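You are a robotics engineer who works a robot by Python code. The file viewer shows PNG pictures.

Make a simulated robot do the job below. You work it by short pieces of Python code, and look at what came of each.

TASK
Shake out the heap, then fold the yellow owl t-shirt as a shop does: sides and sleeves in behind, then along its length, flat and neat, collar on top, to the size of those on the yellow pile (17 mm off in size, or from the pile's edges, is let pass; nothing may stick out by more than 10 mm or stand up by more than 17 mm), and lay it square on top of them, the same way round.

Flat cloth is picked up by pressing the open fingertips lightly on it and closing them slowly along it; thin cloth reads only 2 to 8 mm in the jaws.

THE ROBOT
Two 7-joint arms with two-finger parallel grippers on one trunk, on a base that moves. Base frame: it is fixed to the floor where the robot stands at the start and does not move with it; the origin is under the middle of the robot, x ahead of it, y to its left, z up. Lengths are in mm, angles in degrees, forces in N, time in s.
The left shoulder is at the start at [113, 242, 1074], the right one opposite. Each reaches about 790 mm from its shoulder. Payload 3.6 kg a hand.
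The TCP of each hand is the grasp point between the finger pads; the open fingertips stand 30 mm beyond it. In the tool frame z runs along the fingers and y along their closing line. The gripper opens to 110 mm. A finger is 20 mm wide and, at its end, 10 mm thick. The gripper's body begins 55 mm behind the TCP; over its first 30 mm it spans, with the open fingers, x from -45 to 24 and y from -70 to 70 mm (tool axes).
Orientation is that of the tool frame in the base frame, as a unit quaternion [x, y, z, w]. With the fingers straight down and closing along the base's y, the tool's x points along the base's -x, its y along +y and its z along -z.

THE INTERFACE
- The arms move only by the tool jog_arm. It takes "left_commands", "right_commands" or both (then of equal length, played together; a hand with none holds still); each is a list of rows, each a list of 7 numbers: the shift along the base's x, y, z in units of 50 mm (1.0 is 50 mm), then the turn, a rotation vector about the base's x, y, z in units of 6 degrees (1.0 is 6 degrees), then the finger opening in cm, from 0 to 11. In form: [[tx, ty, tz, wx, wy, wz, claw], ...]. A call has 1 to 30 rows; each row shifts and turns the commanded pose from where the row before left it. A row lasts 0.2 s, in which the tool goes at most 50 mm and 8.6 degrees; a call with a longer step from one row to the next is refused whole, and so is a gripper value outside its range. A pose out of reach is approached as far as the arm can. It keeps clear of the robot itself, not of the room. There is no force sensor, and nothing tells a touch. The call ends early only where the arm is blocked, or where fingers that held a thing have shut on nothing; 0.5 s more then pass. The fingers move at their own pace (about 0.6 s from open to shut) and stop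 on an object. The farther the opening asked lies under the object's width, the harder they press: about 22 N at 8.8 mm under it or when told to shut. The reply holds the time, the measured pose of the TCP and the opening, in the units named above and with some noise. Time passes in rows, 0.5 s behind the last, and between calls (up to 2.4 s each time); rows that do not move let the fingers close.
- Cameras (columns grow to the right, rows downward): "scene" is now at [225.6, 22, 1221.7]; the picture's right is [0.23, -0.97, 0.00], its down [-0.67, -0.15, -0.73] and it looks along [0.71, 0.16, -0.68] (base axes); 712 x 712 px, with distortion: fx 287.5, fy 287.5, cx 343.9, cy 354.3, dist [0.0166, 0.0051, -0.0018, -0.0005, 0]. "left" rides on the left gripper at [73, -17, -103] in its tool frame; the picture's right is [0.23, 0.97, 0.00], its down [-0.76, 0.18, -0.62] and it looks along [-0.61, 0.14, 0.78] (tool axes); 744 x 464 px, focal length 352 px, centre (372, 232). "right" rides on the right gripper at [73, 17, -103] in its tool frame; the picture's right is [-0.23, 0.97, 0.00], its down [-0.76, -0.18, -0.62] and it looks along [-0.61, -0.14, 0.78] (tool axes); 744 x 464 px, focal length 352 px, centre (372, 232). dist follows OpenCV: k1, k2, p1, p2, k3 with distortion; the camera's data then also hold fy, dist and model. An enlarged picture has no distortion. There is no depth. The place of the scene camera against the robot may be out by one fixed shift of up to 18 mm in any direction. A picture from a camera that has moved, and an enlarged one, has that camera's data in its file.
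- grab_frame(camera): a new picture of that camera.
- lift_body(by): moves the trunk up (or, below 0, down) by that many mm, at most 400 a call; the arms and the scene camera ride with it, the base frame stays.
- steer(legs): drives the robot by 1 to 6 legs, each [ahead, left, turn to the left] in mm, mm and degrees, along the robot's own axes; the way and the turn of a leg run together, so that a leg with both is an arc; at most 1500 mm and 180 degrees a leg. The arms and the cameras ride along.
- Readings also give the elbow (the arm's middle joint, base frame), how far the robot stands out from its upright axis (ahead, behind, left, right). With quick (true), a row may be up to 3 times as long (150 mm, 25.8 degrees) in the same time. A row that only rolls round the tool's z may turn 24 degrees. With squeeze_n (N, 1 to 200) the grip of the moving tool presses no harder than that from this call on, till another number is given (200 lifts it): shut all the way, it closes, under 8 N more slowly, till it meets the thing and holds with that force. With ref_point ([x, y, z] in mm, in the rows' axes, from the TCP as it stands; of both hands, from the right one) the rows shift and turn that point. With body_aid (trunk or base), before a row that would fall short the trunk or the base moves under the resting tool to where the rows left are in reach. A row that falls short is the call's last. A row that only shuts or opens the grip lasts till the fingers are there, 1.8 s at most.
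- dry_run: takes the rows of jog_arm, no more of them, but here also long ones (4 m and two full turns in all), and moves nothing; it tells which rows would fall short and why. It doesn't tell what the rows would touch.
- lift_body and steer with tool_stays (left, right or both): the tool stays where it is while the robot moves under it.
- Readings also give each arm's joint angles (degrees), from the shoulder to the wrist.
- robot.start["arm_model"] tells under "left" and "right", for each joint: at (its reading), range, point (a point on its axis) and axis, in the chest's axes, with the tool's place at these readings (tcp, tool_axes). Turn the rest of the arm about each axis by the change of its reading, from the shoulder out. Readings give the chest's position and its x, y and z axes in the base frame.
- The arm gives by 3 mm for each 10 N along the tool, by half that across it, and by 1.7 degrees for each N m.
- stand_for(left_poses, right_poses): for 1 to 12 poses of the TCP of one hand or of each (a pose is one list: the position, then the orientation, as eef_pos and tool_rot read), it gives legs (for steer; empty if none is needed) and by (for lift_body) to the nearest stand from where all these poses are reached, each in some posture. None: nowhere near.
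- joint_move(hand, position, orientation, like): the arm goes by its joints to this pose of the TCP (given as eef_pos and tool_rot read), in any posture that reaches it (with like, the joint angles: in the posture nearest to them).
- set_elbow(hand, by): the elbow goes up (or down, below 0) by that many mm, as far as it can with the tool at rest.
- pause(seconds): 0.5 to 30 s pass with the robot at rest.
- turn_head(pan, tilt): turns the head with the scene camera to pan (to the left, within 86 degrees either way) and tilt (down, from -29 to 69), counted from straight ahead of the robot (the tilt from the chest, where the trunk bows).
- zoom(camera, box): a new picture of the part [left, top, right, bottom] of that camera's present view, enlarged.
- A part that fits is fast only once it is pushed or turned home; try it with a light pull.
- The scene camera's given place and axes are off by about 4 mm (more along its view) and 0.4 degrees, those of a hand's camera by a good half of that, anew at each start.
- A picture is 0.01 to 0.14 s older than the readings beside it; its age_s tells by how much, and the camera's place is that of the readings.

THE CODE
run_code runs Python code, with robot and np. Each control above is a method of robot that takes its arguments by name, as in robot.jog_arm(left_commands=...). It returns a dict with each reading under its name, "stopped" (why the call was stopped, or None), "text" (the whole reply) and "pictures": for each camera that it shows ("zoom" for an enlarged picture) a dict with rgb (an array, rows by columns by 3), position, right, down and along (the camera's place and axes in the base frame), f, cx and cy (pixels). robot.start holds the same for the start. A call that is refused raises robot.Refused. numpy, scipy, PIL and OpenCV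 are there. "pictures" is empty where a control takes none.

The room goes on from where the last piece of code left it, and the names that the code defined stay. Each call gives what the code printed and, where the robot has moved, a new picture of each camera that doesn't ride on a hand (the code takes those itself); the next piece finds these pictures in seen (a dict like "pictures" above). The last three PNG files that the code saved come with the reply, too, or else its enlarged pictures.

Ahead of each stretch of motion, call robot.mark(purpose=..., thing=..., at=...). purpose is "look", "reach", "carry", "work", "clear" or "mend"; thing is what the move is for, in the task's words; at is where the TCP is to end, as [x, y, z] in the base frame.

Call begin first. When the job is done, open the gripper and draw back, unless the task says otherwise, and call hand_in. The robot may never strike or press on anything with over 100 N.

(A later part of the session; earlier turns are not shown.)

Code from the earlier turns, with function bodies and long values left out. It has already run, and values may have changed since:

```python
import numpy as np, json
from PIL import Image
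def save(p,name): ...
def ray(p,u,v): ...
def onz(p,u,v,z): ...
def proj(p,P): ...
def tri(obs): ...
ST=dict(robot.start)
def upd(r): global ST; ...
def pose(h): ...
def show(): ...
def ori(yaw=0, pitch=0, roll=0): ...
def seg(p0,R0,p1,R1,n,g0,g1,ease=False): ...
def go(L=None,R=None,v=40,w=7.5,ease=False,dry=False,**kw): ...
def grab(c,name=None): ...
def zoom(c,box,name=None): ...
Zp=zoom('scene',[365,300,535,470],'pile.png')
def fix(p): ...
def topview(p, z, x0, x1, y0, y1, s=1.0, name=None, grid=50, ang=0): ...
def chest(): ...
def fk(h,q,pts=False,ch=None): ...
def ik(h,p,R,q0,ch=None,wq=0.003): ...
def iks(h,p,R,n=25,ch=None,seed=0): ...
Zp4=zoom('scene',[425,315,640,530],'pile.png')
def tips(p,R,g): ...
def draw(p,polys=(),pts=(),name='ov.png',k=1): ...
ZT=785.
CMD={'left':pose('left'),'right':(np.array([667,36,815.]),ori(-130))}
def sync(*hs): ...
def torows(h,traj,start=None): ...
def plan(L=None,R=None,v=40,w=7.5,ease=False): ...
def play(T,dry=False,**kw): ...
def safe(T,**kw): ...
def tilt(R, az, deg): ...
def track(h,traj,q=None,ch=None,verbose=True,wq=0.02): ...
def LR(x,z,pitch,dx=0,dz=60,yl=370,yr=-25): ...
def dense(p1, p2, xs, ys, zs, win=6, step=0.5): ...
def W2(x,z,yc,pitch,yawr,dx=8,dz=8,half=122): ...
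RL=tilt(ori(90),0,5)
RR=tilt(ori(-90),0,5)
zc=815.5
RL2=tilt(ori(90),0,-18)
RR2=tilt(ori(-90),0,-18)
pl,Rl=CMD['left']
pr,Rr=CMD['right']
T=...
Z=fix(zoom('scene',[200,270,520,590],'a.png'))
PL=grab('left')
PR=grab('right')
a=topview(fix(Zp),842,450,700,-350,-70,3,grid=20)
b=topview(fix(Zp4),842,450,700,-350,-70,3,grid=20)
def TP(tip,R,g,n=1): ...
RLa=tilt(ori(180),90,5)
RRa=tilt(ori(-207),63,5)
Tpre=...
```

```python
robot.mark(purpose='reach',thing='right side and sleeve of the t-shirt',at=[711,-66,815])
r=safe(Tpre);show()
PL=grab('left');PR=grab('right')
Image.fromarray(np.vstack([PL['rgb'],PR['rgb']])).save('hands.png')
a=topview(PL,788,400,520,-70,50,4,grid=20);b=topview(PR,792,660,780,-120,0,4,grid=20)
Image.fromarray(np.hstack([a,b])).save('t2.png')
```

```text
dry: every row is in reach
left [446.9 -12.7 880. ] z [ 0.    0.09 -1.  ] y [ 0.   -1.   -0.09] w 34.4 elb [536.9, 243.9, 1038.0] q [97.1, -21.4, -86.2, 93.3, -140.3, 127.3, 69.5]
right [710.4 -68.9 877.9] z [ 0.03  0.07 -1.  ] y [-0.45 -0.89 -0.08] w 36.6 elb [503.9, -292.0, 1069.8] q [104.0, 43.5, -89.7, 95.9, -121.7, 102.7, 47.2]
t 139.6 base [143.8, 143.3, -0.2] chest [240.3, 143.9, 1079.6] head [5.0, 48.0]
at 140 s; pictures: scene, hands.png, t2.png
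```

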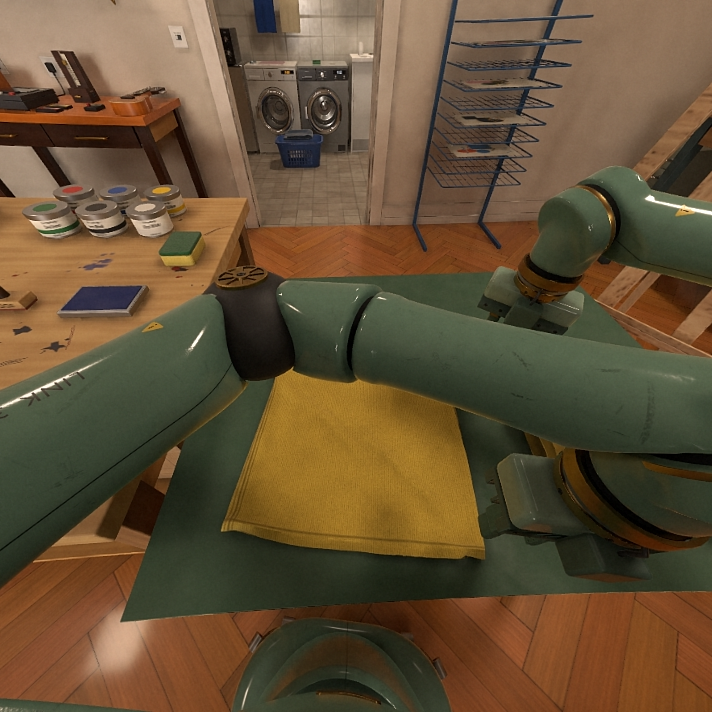

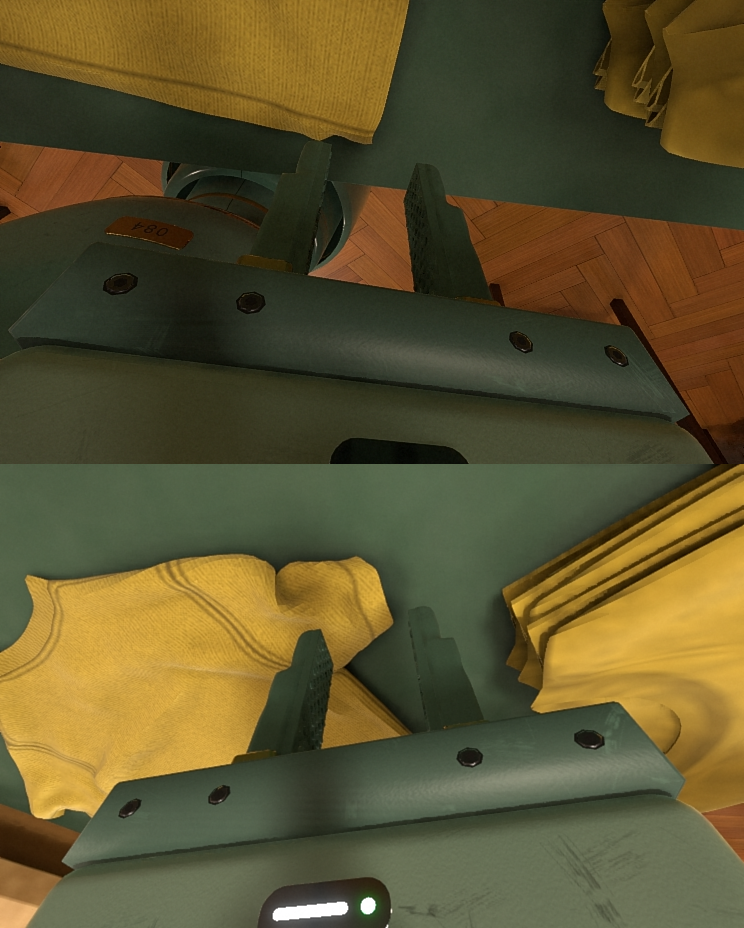

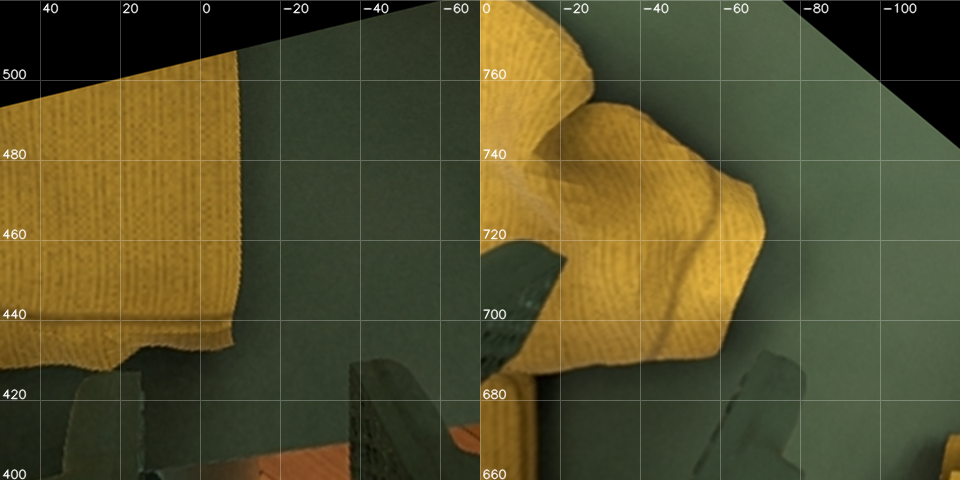

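```python
RRa=tilt(ori(-202),68,5)
T=plan(L=[TP([448,-3,805],RLa,34),TP([448,-3,785],RLa,34,2),TP([448,-6,784.5],RLa,0,6),(None,None,0,1)],
       R=[TP([709,-60,805],RRa,36),TP([709,-60,785],RRa,36,2),TP([708,-62,784.5],RRa,0,6),(None,None,0,1)],v=35)
r=safe(T);show()
PL=grab('left');PR=grab('right')
Image.fromarray(np.vstack([PL['rgb'],PR['rgb']])).save('hands.png')
```

```text
dry: every row is in reach
right off target by [0.7 1.1 2.8]
left [449.2  -8.8 814.9] z [ 0.    0.09 -1.  ] y [ 0.   -1.   -0.09] w 0.0 elb [532.1, 252.1, 998.1] q [89.6, -19.8, -93.1, 92.5, -143.7, 120.3, 71.5]
right [707.7 -63.3 817.2] z [ 0.03  0.09 -1.  ] y [-0.37 -0.92 -0.1 ] w 7.4 elb [503.0, -290.0, 1038.0] q [96.7, 42.9, -90.5, 95.1, -123.5, 94.6, 45.7]
t 147.9 base [143.8, 143.3, -0.2] chest [239.6, 144.2, 1079.7] head [5.0, 48.0]
at 148 s; pictures: scene, hands.png
```

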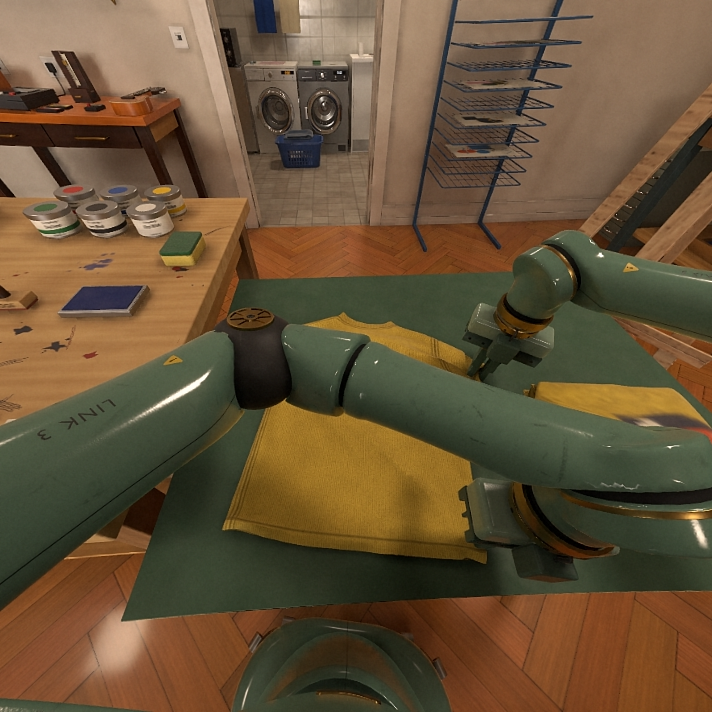

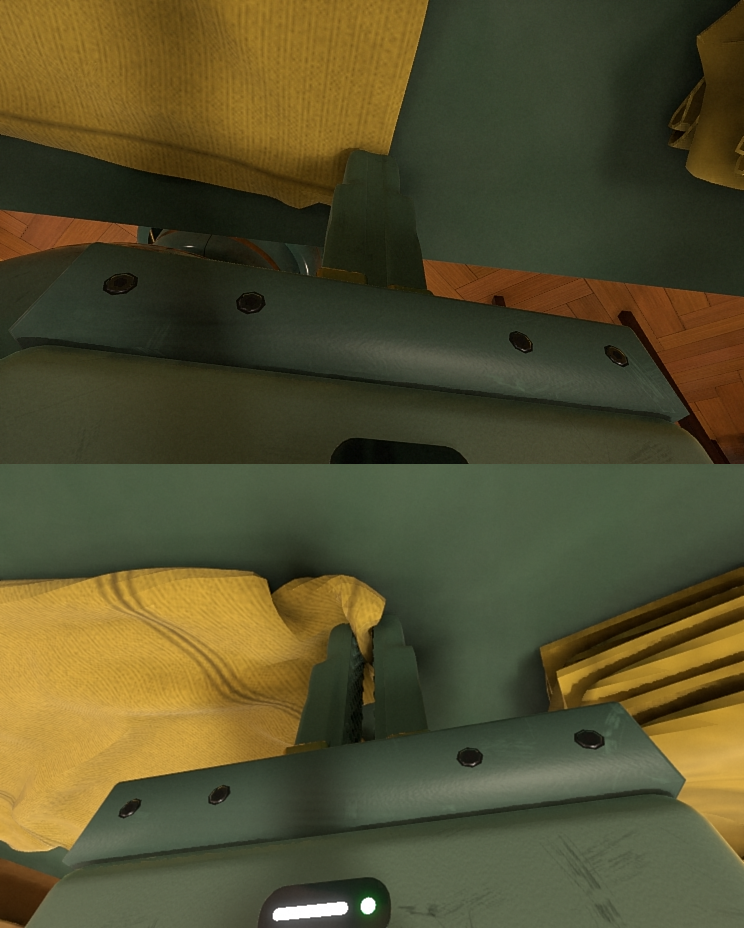

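```python
Zl=zoom('left',[200,40,480,215],'zl.png')
im=np.array(Image.open('hands.png'))
print({k:v for k,v in PL.items() if k!='rgb'})
for z in(778,782,786,790): print(z,[onz(PL,*a,z).round(1)[:2] for a in[(428,0),(390,152),(305,208),(0,134)]], onz(PL,744,291,z-3).round(1),onz(PL,90,219,z-3).round(1))
```

```text
{'position': array([522.4,  -1.7, 920. ]), 'right': array([ 0.2254, -0.9708, -0.0823]), 'down': array([-0.7637, -0.2284,  0.6037]), 'along': array([-0.605 , -0.0732, -0.7929]), 'f': 351.8, 'cx': 372.0, 'cy': 232.0, 'age_s': 0.044}
778 [array([514.7, -10.8]), array([458.6, -12.5]), array([419. ,  20.4]), array([420. , 163.5])] [ 430.3 -213.6  775. ] [375.8 136.4 775. ]
782 [array([514.9, -10.5]), array([460.4, -12.2]), array([421.9,  19.8]), array([422.8, 158.9])] [ 432.8 -207.8  779. ] [379.9 132.6 779. ]
786 [array([515.1, -10.3]), array([462.2, -11.9]), array([424.8,  19.1]), array([425.7, 154.2])] [ 435.4 -201.9  783. ] [383.9 128.8 783. ]
790 [array([515.3, -10. ]), array([464. , -11.6]), array([427.8,  18.5]), array([428.6, 149.6])] [ 437.9 -196.1  787. ] [387.9 124.9 787. ]
at 148 s; pictures: zl.png
```

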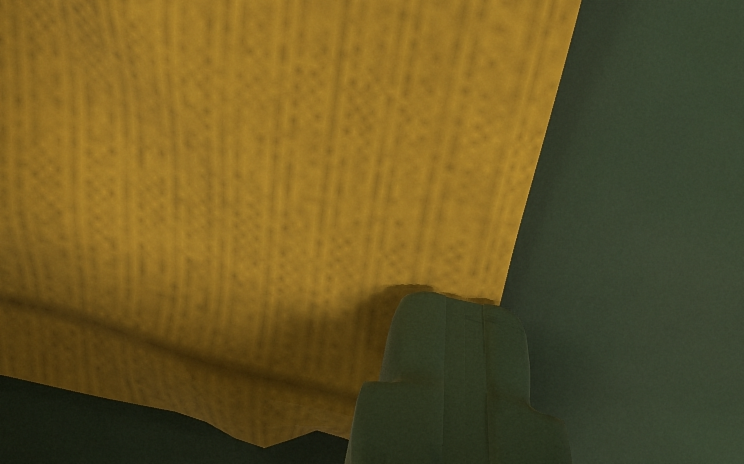

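```python
robot.mark(purpose='mend',thing='right hem corner of the t-shirt',at=[447,-9,810])
T=plan(L=[TP([447,-4,792],RLa,0,1),TP([447,-4,793],RLa,34,2),TP([447,-4,780.5],RLa,34,2),TP([447,-7,779.5],RLa,0,6),(None,None,0,1)],v=35)
r=safe(T);show();print(CMD['left'][0])
PL=grab('left','left.png')
```

```text
dry: every row is in reach
left [448.3  -9.  810.5] z [ 0.    0.09 -1.  ] y [ 0.   -1.   -0.09] w 2.5 elb [532.0, 250.8, 996.0] q [89.3, -19.9, -93.7, 92.2, -143.7, 119.7, 71.8]
right [707.6 -63.3 817.2] z [ 0.03  0.09 -1.  ] y [-0.37 -0.92 -0.1 ] w 7.4 elb [503.0, -290.0, 1038.0] q [96.6, 42.9, -90.5, 95.1, -123.5, 94.6, 45.7]
t 151.4 base [143.8, 143.4, -0.2] chest [239.5, 144.3, 1079.7] head [5.0, 48.0]
[447.          -9.61467228 809.38584094]
at 151 s; pictures: scene, left.png
```

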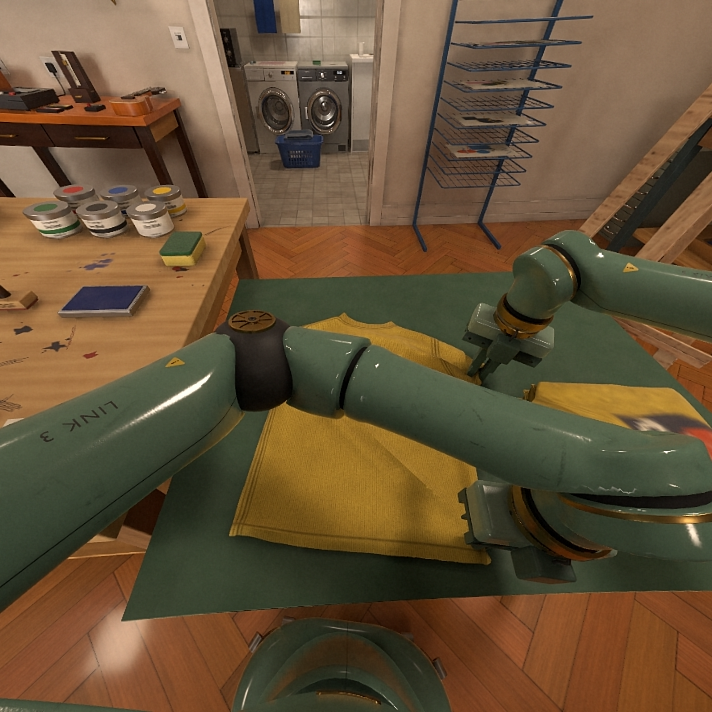

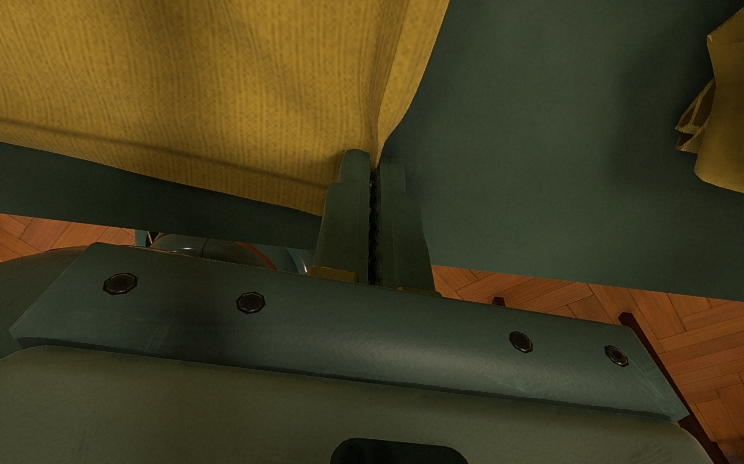

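```python
Z=fix(zoom('scene',[200,270,520,590]))
topview(Z,ZT+3,400,940,-100,440,1.6,'top.png')
```

```text
at 151 s; pictures: top.png
```

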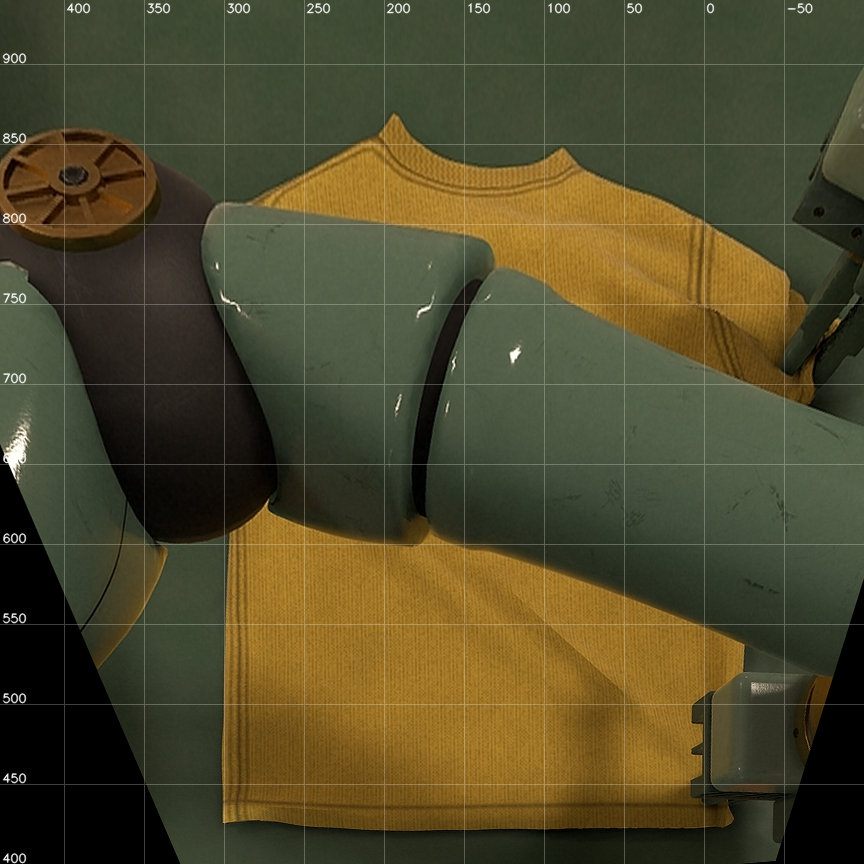

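```python
robot.mark(purpose='work',thing='right side and sleeve: fold in',at=[710,171,828])
Lw=[TP([447,10,810],tilt(ori(180),90,5),0,3),TP([447,53,834],tilt(ori(180),-90,3),0,3),TP([447,92,818],tilt(ori(180),-90,15),0,3),TP([447,113,794],tilt(ori(180),-90,25),0,3)]
Rw=[TP([709,-24,845],tilt(ori(-196),75,5),0),TP([710,50,885],tilt(ori(-180),-90,3),0),TP([710,126,850],tilt(ori(-166),-76,12),0),TP([710,161,802],tilt(ori(-160),-70,20),0)]
r=safe(plan(L=Lw,R=Rw,v=30));show()
Z=fix(zoom('scene',[200,270,520,590],'a.png'))
PL=grab('left');PR=grab('right')
Image.fromarray(np.vstack([PL['rgb'],PR['rgb']])).save('hands.png')
topview(Z,ZT+6,400,940,-100,440,1.6,'top.png')
```

```text
dry: every row is in reach
left [447.9 125.6 821.1] z [ 0.   -0.43 -0.9 ] y [ 0.   -0.9   0.43] w 2.5 elb [520.9, 478.0, 927.9] q [75.4, 22.7, -84.4, 137.9, -152.7, 98.5, 80.2]
right [706.6 170.9 829. ] z [ 0.12 -0.32 -0.94] y [ 0.32 -0.88  0.34] w 2.5 elb [561.9, -21.0, 1081.0] q [108.3, -9.4, -109.0, 63.1, -125.8, 109.1, 16.8]
t 154.3 base [143.8, 143.3, -0.2] chest [240.8, 144.0, 1078.4] head [5.0, 48.0]
at 154 s; pictures: scene, a.png, hands.png, top.png
```

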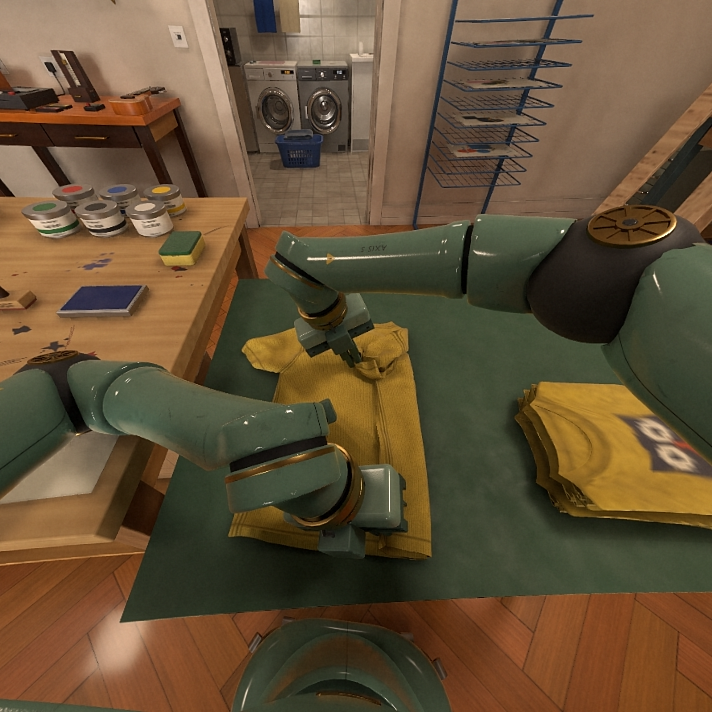

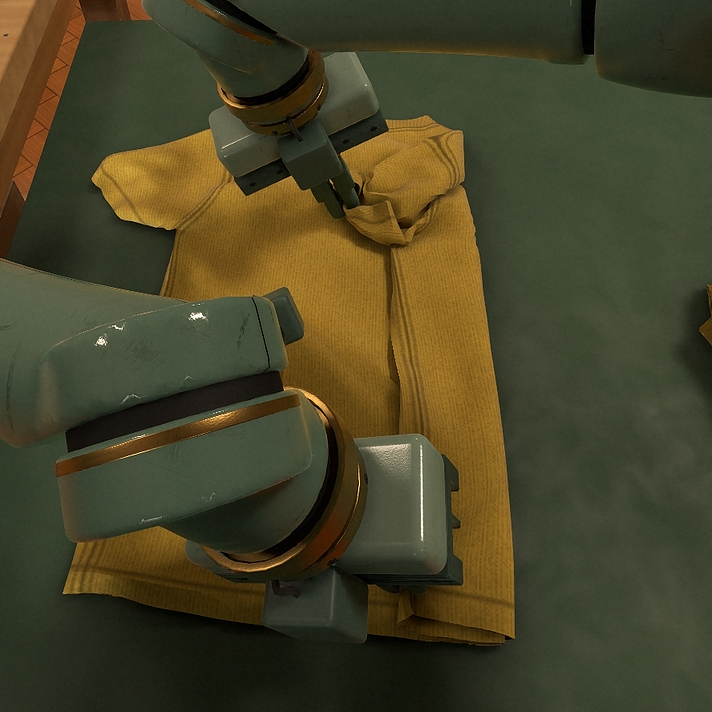

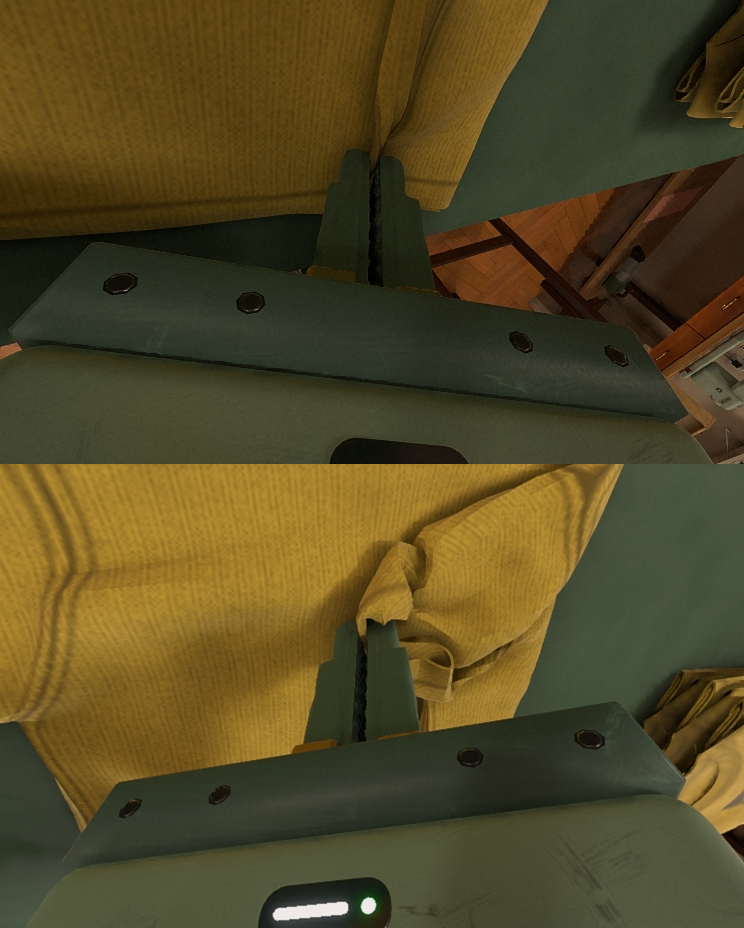

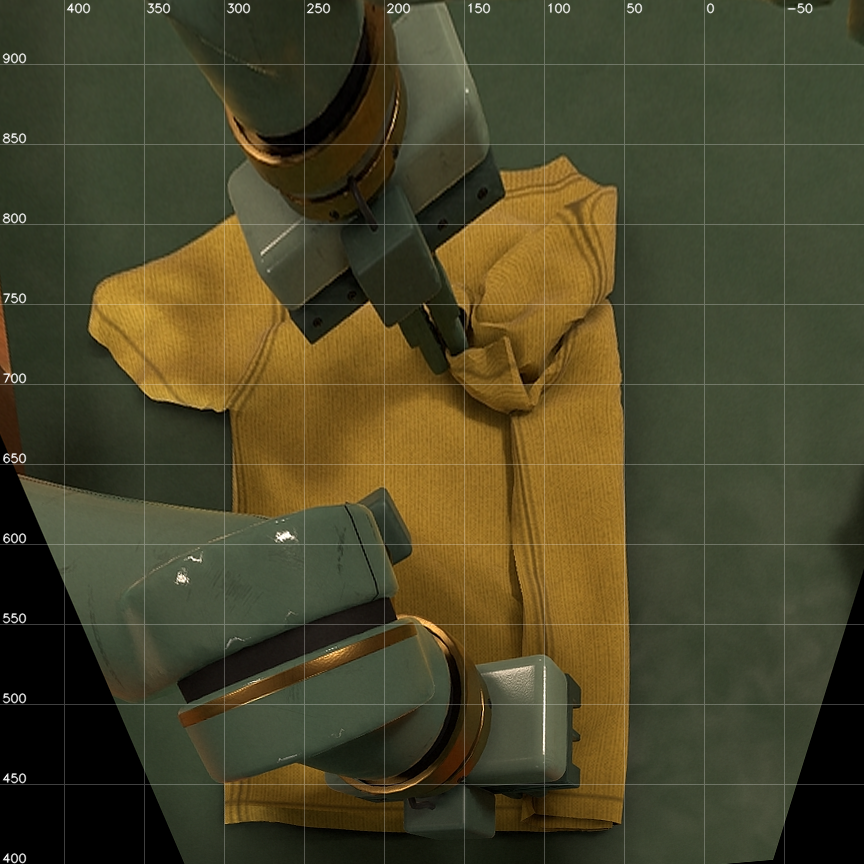

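```python
Z=fix(zoom('scene',[325,305,425,405],'a.png'));ZR=zoom('right',[320,20,620,260],'zr.png')
```

```text
at 154 s; pictures: a.png, zr.png
```

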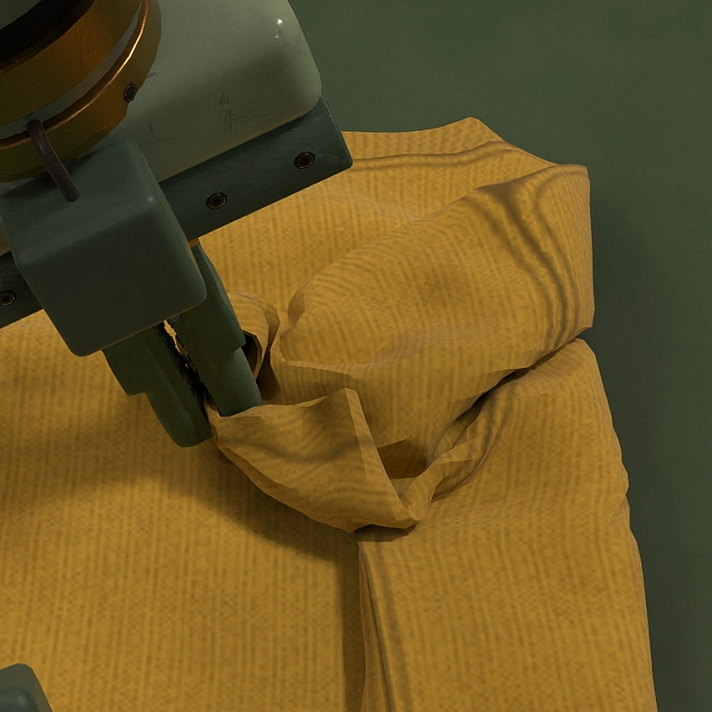

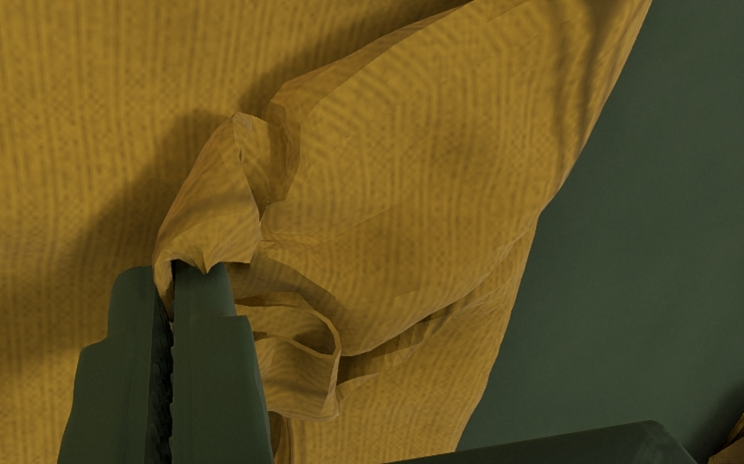

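```python
robot.mark(purpose='clear',thing='right side and sleeve',at=[690,190,900])
Rl=CMD['left'][1];Rr=tilt(ori(-162),-72,32)
Lw=[TP([447,113,794],Rl,0,2),TP([447,114,795],Rl,16,2),TP([449,132,799],tilt(ori(180),-90,20),16,3),TP([490,150,880],tilt(ori(170),-90,5),30,3)]
Rw=[TP([708,167,799],Rr,0),TP([708,168,800],Rr,14),TP([697,205,801],Rr,14),TP([690,170,890],tilt(ori(-150),-72,10),30)]
T=plan(L=Lw,R=Rw,v=30)
r=safe(T);show()
Z=fix(zoom('scene',[200,270,520,590],'a.png'))
PL=grab('left');PR=grab('right')
Image.fromarray(np.vstack([PL['rgb'],PR['rgb']])).save('hands.png')
```

```text
dry: right hand would fall short: row 7 (row 7: joint 2, 5 at its end (1 is at the shoulder); short by 10.0 mm and 0.0 degrees; another posture of the arm reaches the last pose; with body_aid the robot looks for a place from which the rows are in reach)
Traceback (most recent call last):
  File "code64", line 7, in <module>
    r=safe(T);show()
  File "code14", line 42, in safe
    if not play(T,dry=True): raise RuntimeError('dry run falls short')
                             ^^^^^^^^^^^^^^^^^^^^^^^^^^^^^^^^^^^^^^^^^
RuntimeError: dry run falls short
at 154 s; pictures: scene
```

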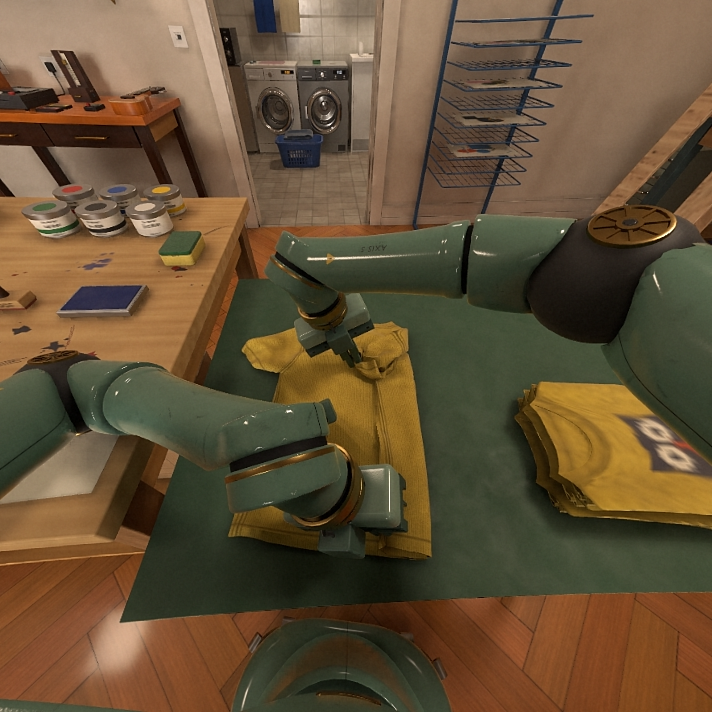

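```python
r=upd(robot.set_elbow(hand='left',by=90));show()
Rr=tilt(ori(-162),-72,22)
Rw=[TP([708,167,799],Rr,0),TP([708,168,800],Rr,14),TP([697,205,800],tilt(ori(-162),-72,16),14),TP([690,170,890],tilt(ori(-150),-72,8),30)]
T=plan(L=Lw,R=Rw,v=30)
r=safe(T);show()
Z=fix(zoom('scene',[200,270,520,590],'a.png'))
PL=grab('left');PR=grab('right')
Image.fromarray(np.vstack([PL['rgb'],PR['rgb']])).save('hands.png')
```

```text
left [448.2 125.4 821. ] z [-0.   -0.42 -0.91] y [-0.   -0.91  0.42] w 2.5 elb [556.0, 473.8, 1017.1] q [95.4, 21.8, -101.0, 137.8, -141.1, 76.8, 98.7]
right [706.  170.9 828.2] z [ 0.12 -0.32 -0.94] y [ 0.32 -0.88  0.34] w 2.5 elb [562.9, -21.0, 1079.8] q [108.3, -9.3, -109.0, 63.3, -125.8, 109.1, 17.0]
t 155.4 base [143.8, 143.3, -0.2] chest [241.0, 143.8, 1078.1] head [5.0, 48.0]
dry: every row is in reach
left [491.6 151.9 910. ] z [-0.   -0.09 -1.  ] y [-0.17 -0.98  0.09] w 29.8 elb [562.1, 447.1, 1132.9] q [116.7, 16.9, -94.3, 127.5, -111.1, 93.1, 72.4]
right [687.9 174.6 918.4] z [ 0.04 -0.13 -0.99] y [ 0.49 -0.86  0.14] w 30.4 elb [564.9, -65.1, 1130.1] q [116.5, -0.9, -99.6, 73.4, -116.9, 110.5, 7.0]
t 163.3 base [143.8, 143.4, -0.2] chest [240.9, 143.7, 1078.1] head [5.0, 48.0]
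at 163 s; pictures: scene, a.png, hands.png
```

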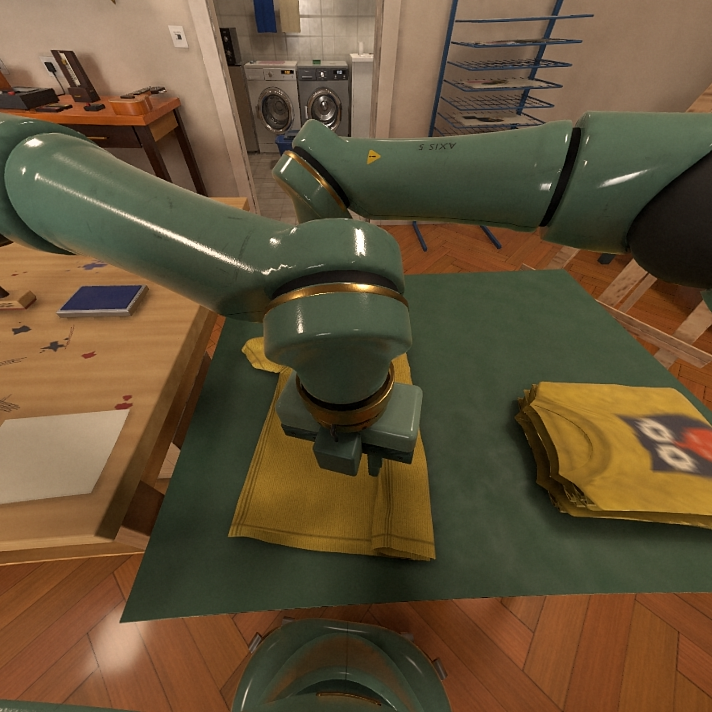

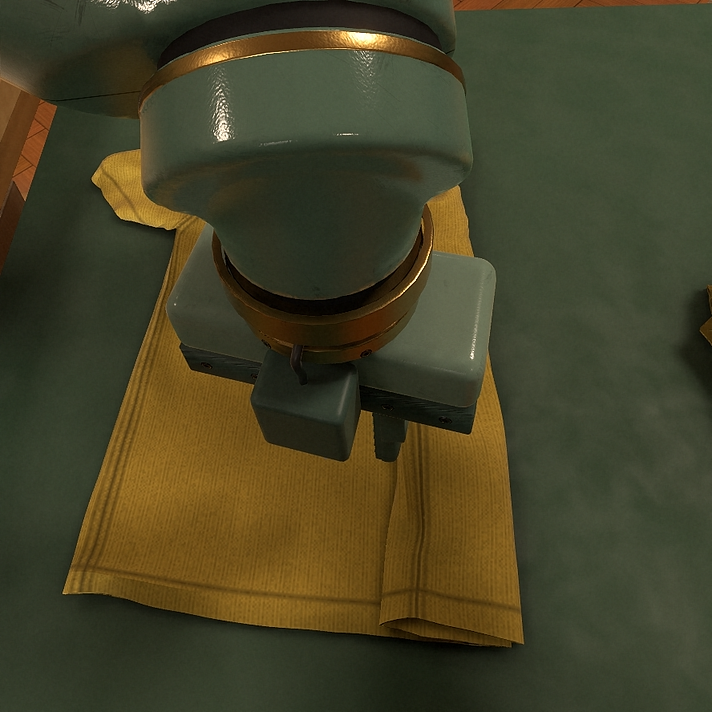

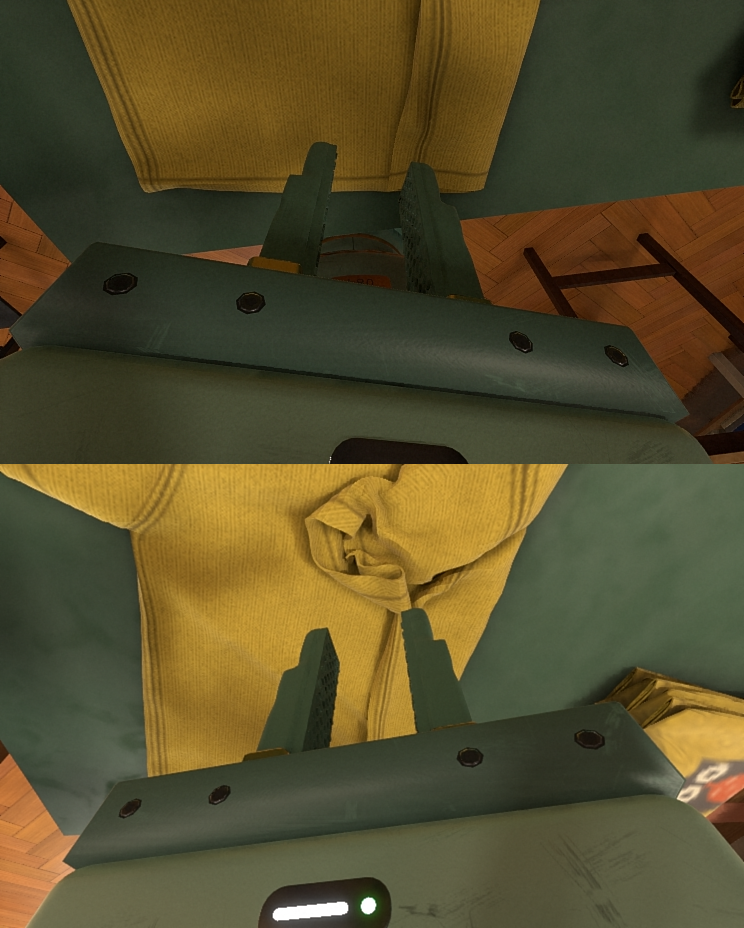

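```python
ZR=zoom('right',[270,0,530,162],'zr.png')
topview(ZR,800,660,790,50,220,5,'top.png',grid=20)
```

```text
at 163 s; pictures: zr.png, top.png
```

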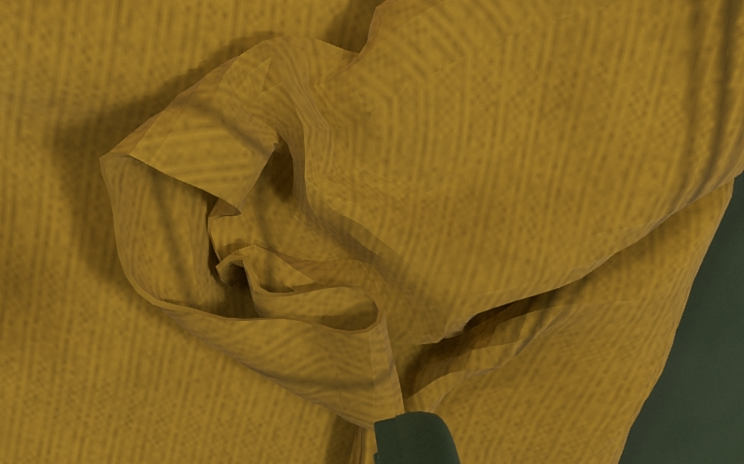

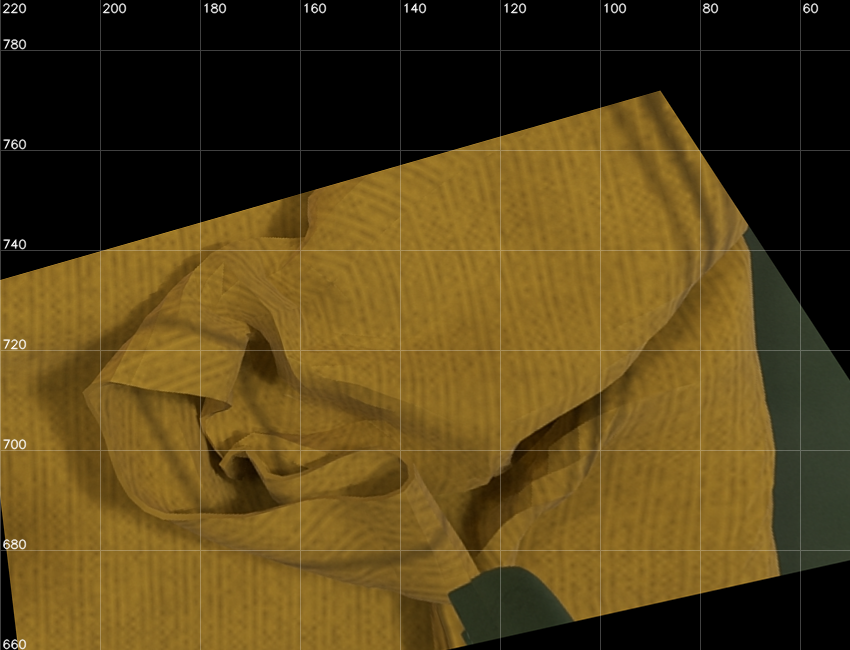

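```python
robot.mark(purpose='reach',thing='left sleeve of the t-shirt',at=[722,365,900])
RLb=tilt(ori(205),-65,5)
T=plan(L=[TP([590,320,890],ori(185),34),TP([722,362,870],RLb,36)],v=40)
r=safe(T);show()
Z=fix(zoom('scene',[200,270,520,590],'a.png'))
topview(Z,ZT+6,400,940,-100,440,1.6,'top.png')
Z2=fix(zoom('scene',[325,305,425,405],'b.png'))
```

```text
dry: every row is in reach
left [721.9 365.3 899.9] z [ 0.03 -0.08 -1.  ] y [ 0.42 -0.9   0.08] w 35.6 elb [504.0, 577.0, 1119.2] q [117.1, 42.9, -104.5, 93.0, -108.1, 94.2, 45.1]
right [688.7 174.7 917.7] z [ 0.05 -0.14 -0.99] y [ 0.49 -0.86  0.14] w 30.4 elb [564.9, -65.1, 1130.1] q [116.3, -1.0, -99.7, 73.2, -116.9, 110.3, 6.9]
t 165.6 base [143.8, 143.4, -0.2] chest [240.7, 144.1, 1079.0] head [5.0, 48.0]
at 166 s; pictures: scene, a.png, top.png, b.png
```

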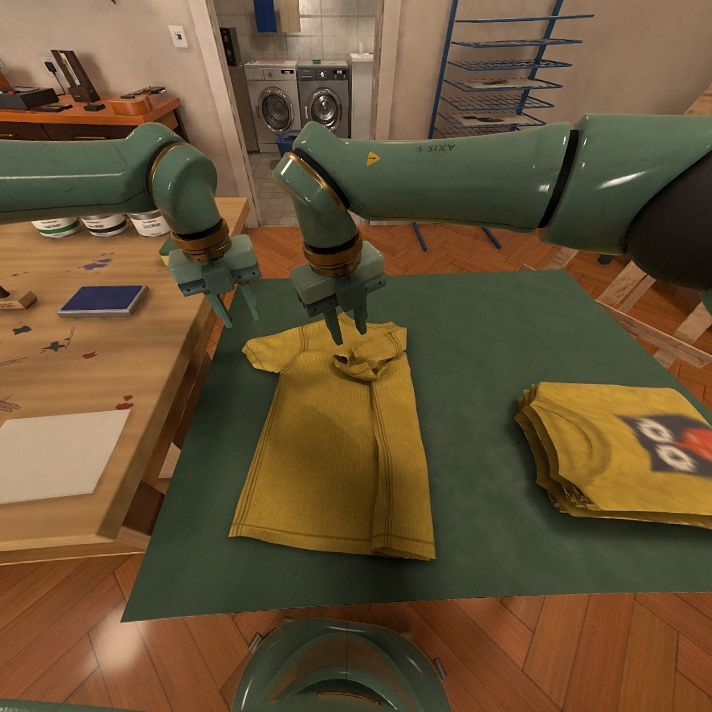

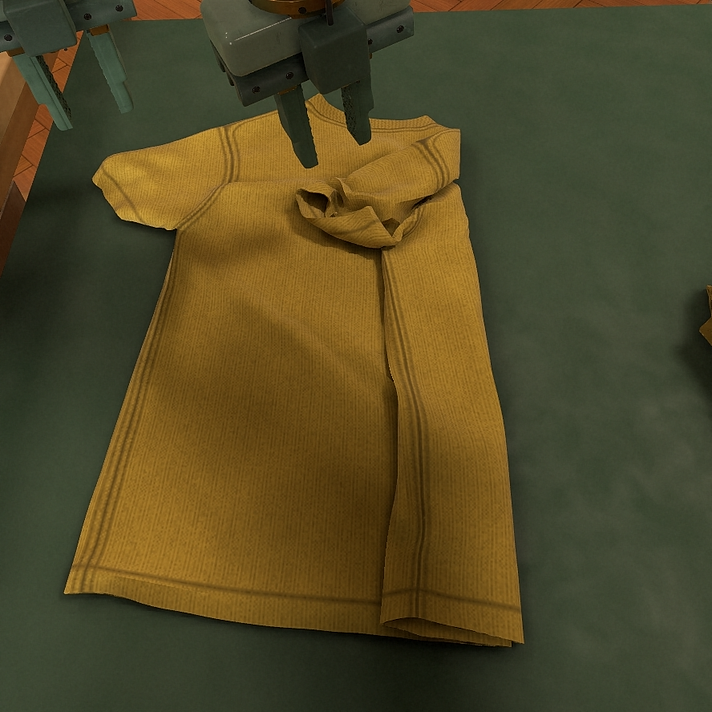

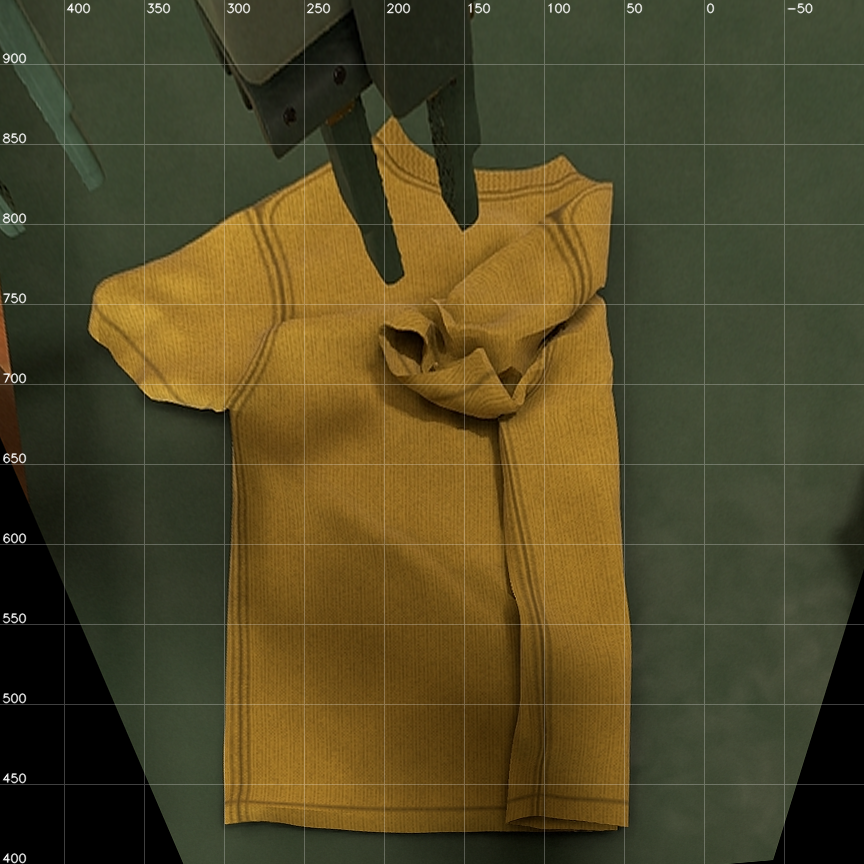

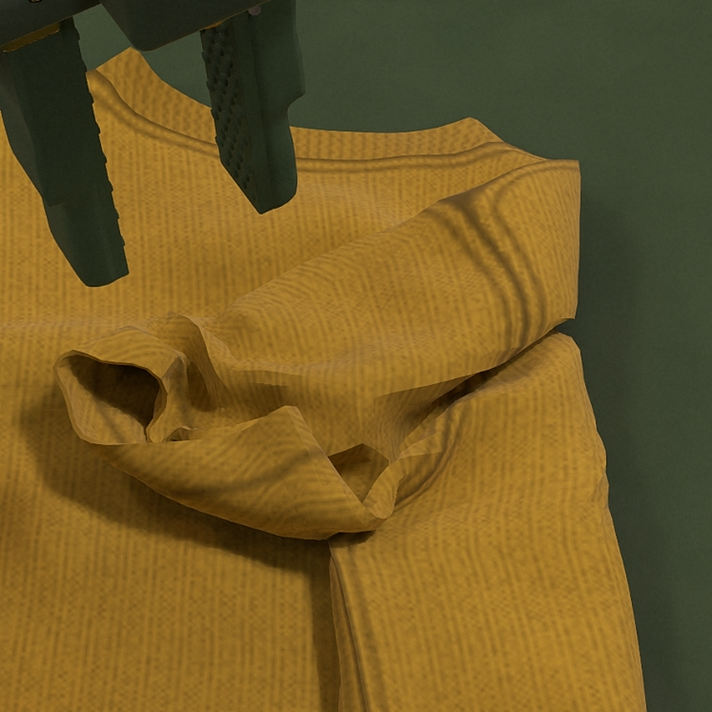

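```python
for n,a,b in[('underarm end',(380,308),(295,407)),('top end',(100,160),(57,362)),('wall mid',(160,305),(85,442)),('wall mid2',(240,318),(185,441)),('arm pit',(365,428),(332,540)),('ridge',(378,5),(185,313)),('inner',(237,213),(158,372))]:
    print(n,tri([(ZR,*a),(Z2,*b)]))
```

```text
underarm end (array([701.4, 140.7, 813.7]), [2.0, 2.0])
top end (array([713.8, 202. , 811.7]), [1.5, 1.5])
wall mid (array([689.3, 188.9, 810.7]), [1.9, 1.9])
wall mid2 (array([691.1, 168. , 810.1]), [2.2, 2.2])
arm pit (array([670. , 130.1, 800.9]), [2.2, 2.2])
ridge (array([749.2, 163.7, 798.6]), [6.1, 6.1])
inner (array([711.5, 175.3, 812.8]), [1.1, 1.1])
at 166 s; pictures: none, as the robot has not moved
```

```python
robot.mark(purpose='mend',thing='right sleeve: lay its cuff flat',at=[697,154,832])
Rg=ori(-100)
T=plan(R=[TP([697,154,840],Rg,34),TP([697,154,801],Rg,34,3),TP([695,154,800],Rg,0,5),(None,None,0,1)],v=30)
r=safe(T);show()
PR=grab('right','right.png');Z2=fix(zoom('scene',[315,305,415,405],'b.png'))
```

```text
dry: every row is in reach
left [722.1 364.9 899.8] z [ 0.04 -0.08 -1.  ] y [ 0.42 -0.9   0.09] w 35.6 elb [504.0, 577.0, 1119.2] q [117.1, 42.9, -104.5, 93.2, -108.3, 94.0, 45.4]
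right [695.6 153.9 828. ] z [-0.  0. -1.] y [ 0.98 -0.17 -0.  ] w 3.7 elb [572.0, -102.1, 1073.1] q [106.0, 5.9, -101.9, 76.7, -114.5, 94.1, -38.2]
t 169.9 base [143.8, 143.3, -0.2] chest [240.6, 144.1, 1078.9] head [5.0, 48.0]
at 170 s; pictures: scene, right.png, b.png
```

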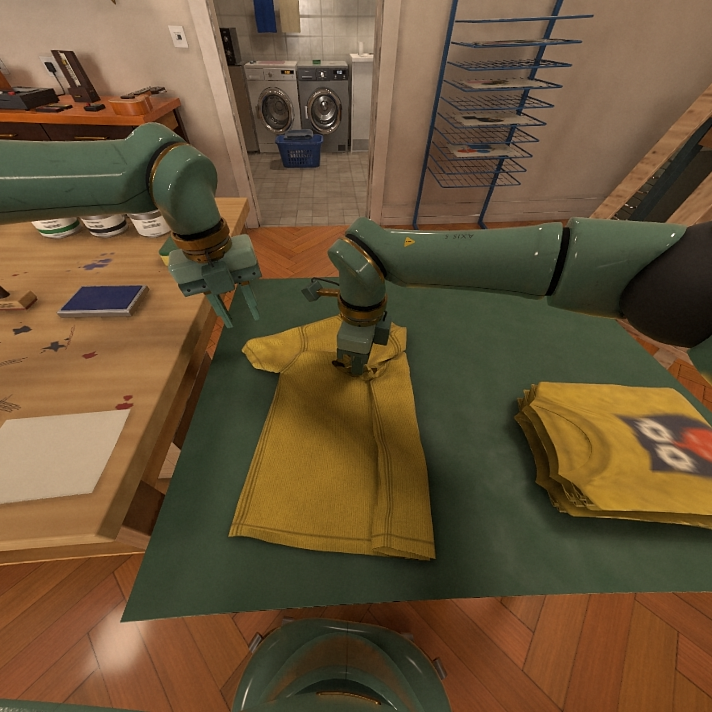

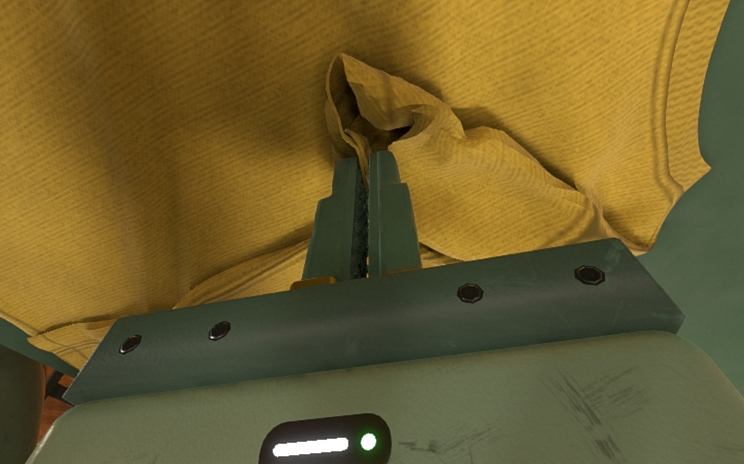

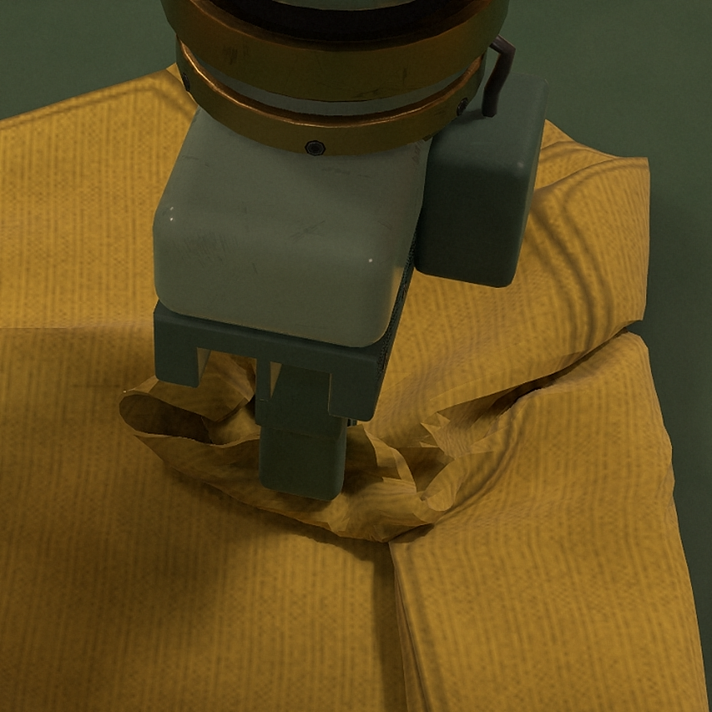

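```python
T=plan(R=[TP([684,162,810],tilt(ori(-115),-30,12),0,3),TP([668,168,799],tilt(ori(-132),-42,32),0,4)],v=30)
r=safe(T);show()
PR=grab('right','right.png');Z2=fix(zoom('scene',[315,305,435,425],'b.png'))
```

```text
dry: every row is in reach
left [722.1 364.9 899.8] z [ 0.04 -0.08 -1.  ] y [ 0.42 -0.9   0.09] w 35.6 elb [504.0, 575.9, 1119.2] q [117.2, 42.9, -104.5, 93.2, -108.3, 94.0, 45.4]
right [656.1 178.4 822.8] z [ 0.4  -0.36 -0.84] y [ 0.63 -0.57  0.53] w 3.4 elb [560.2, -18.0, 1099.0] q [112.1, -10.1, -114.3, 85.7, -137.7, 108.5, 14.5]
t 171.8 base [143.8, 143.3, -0.2] chest [240.6, 144.1, 1078.9] head [5.0, 48.0]
at 172 s; pictures: scene, right.png, b.png
```

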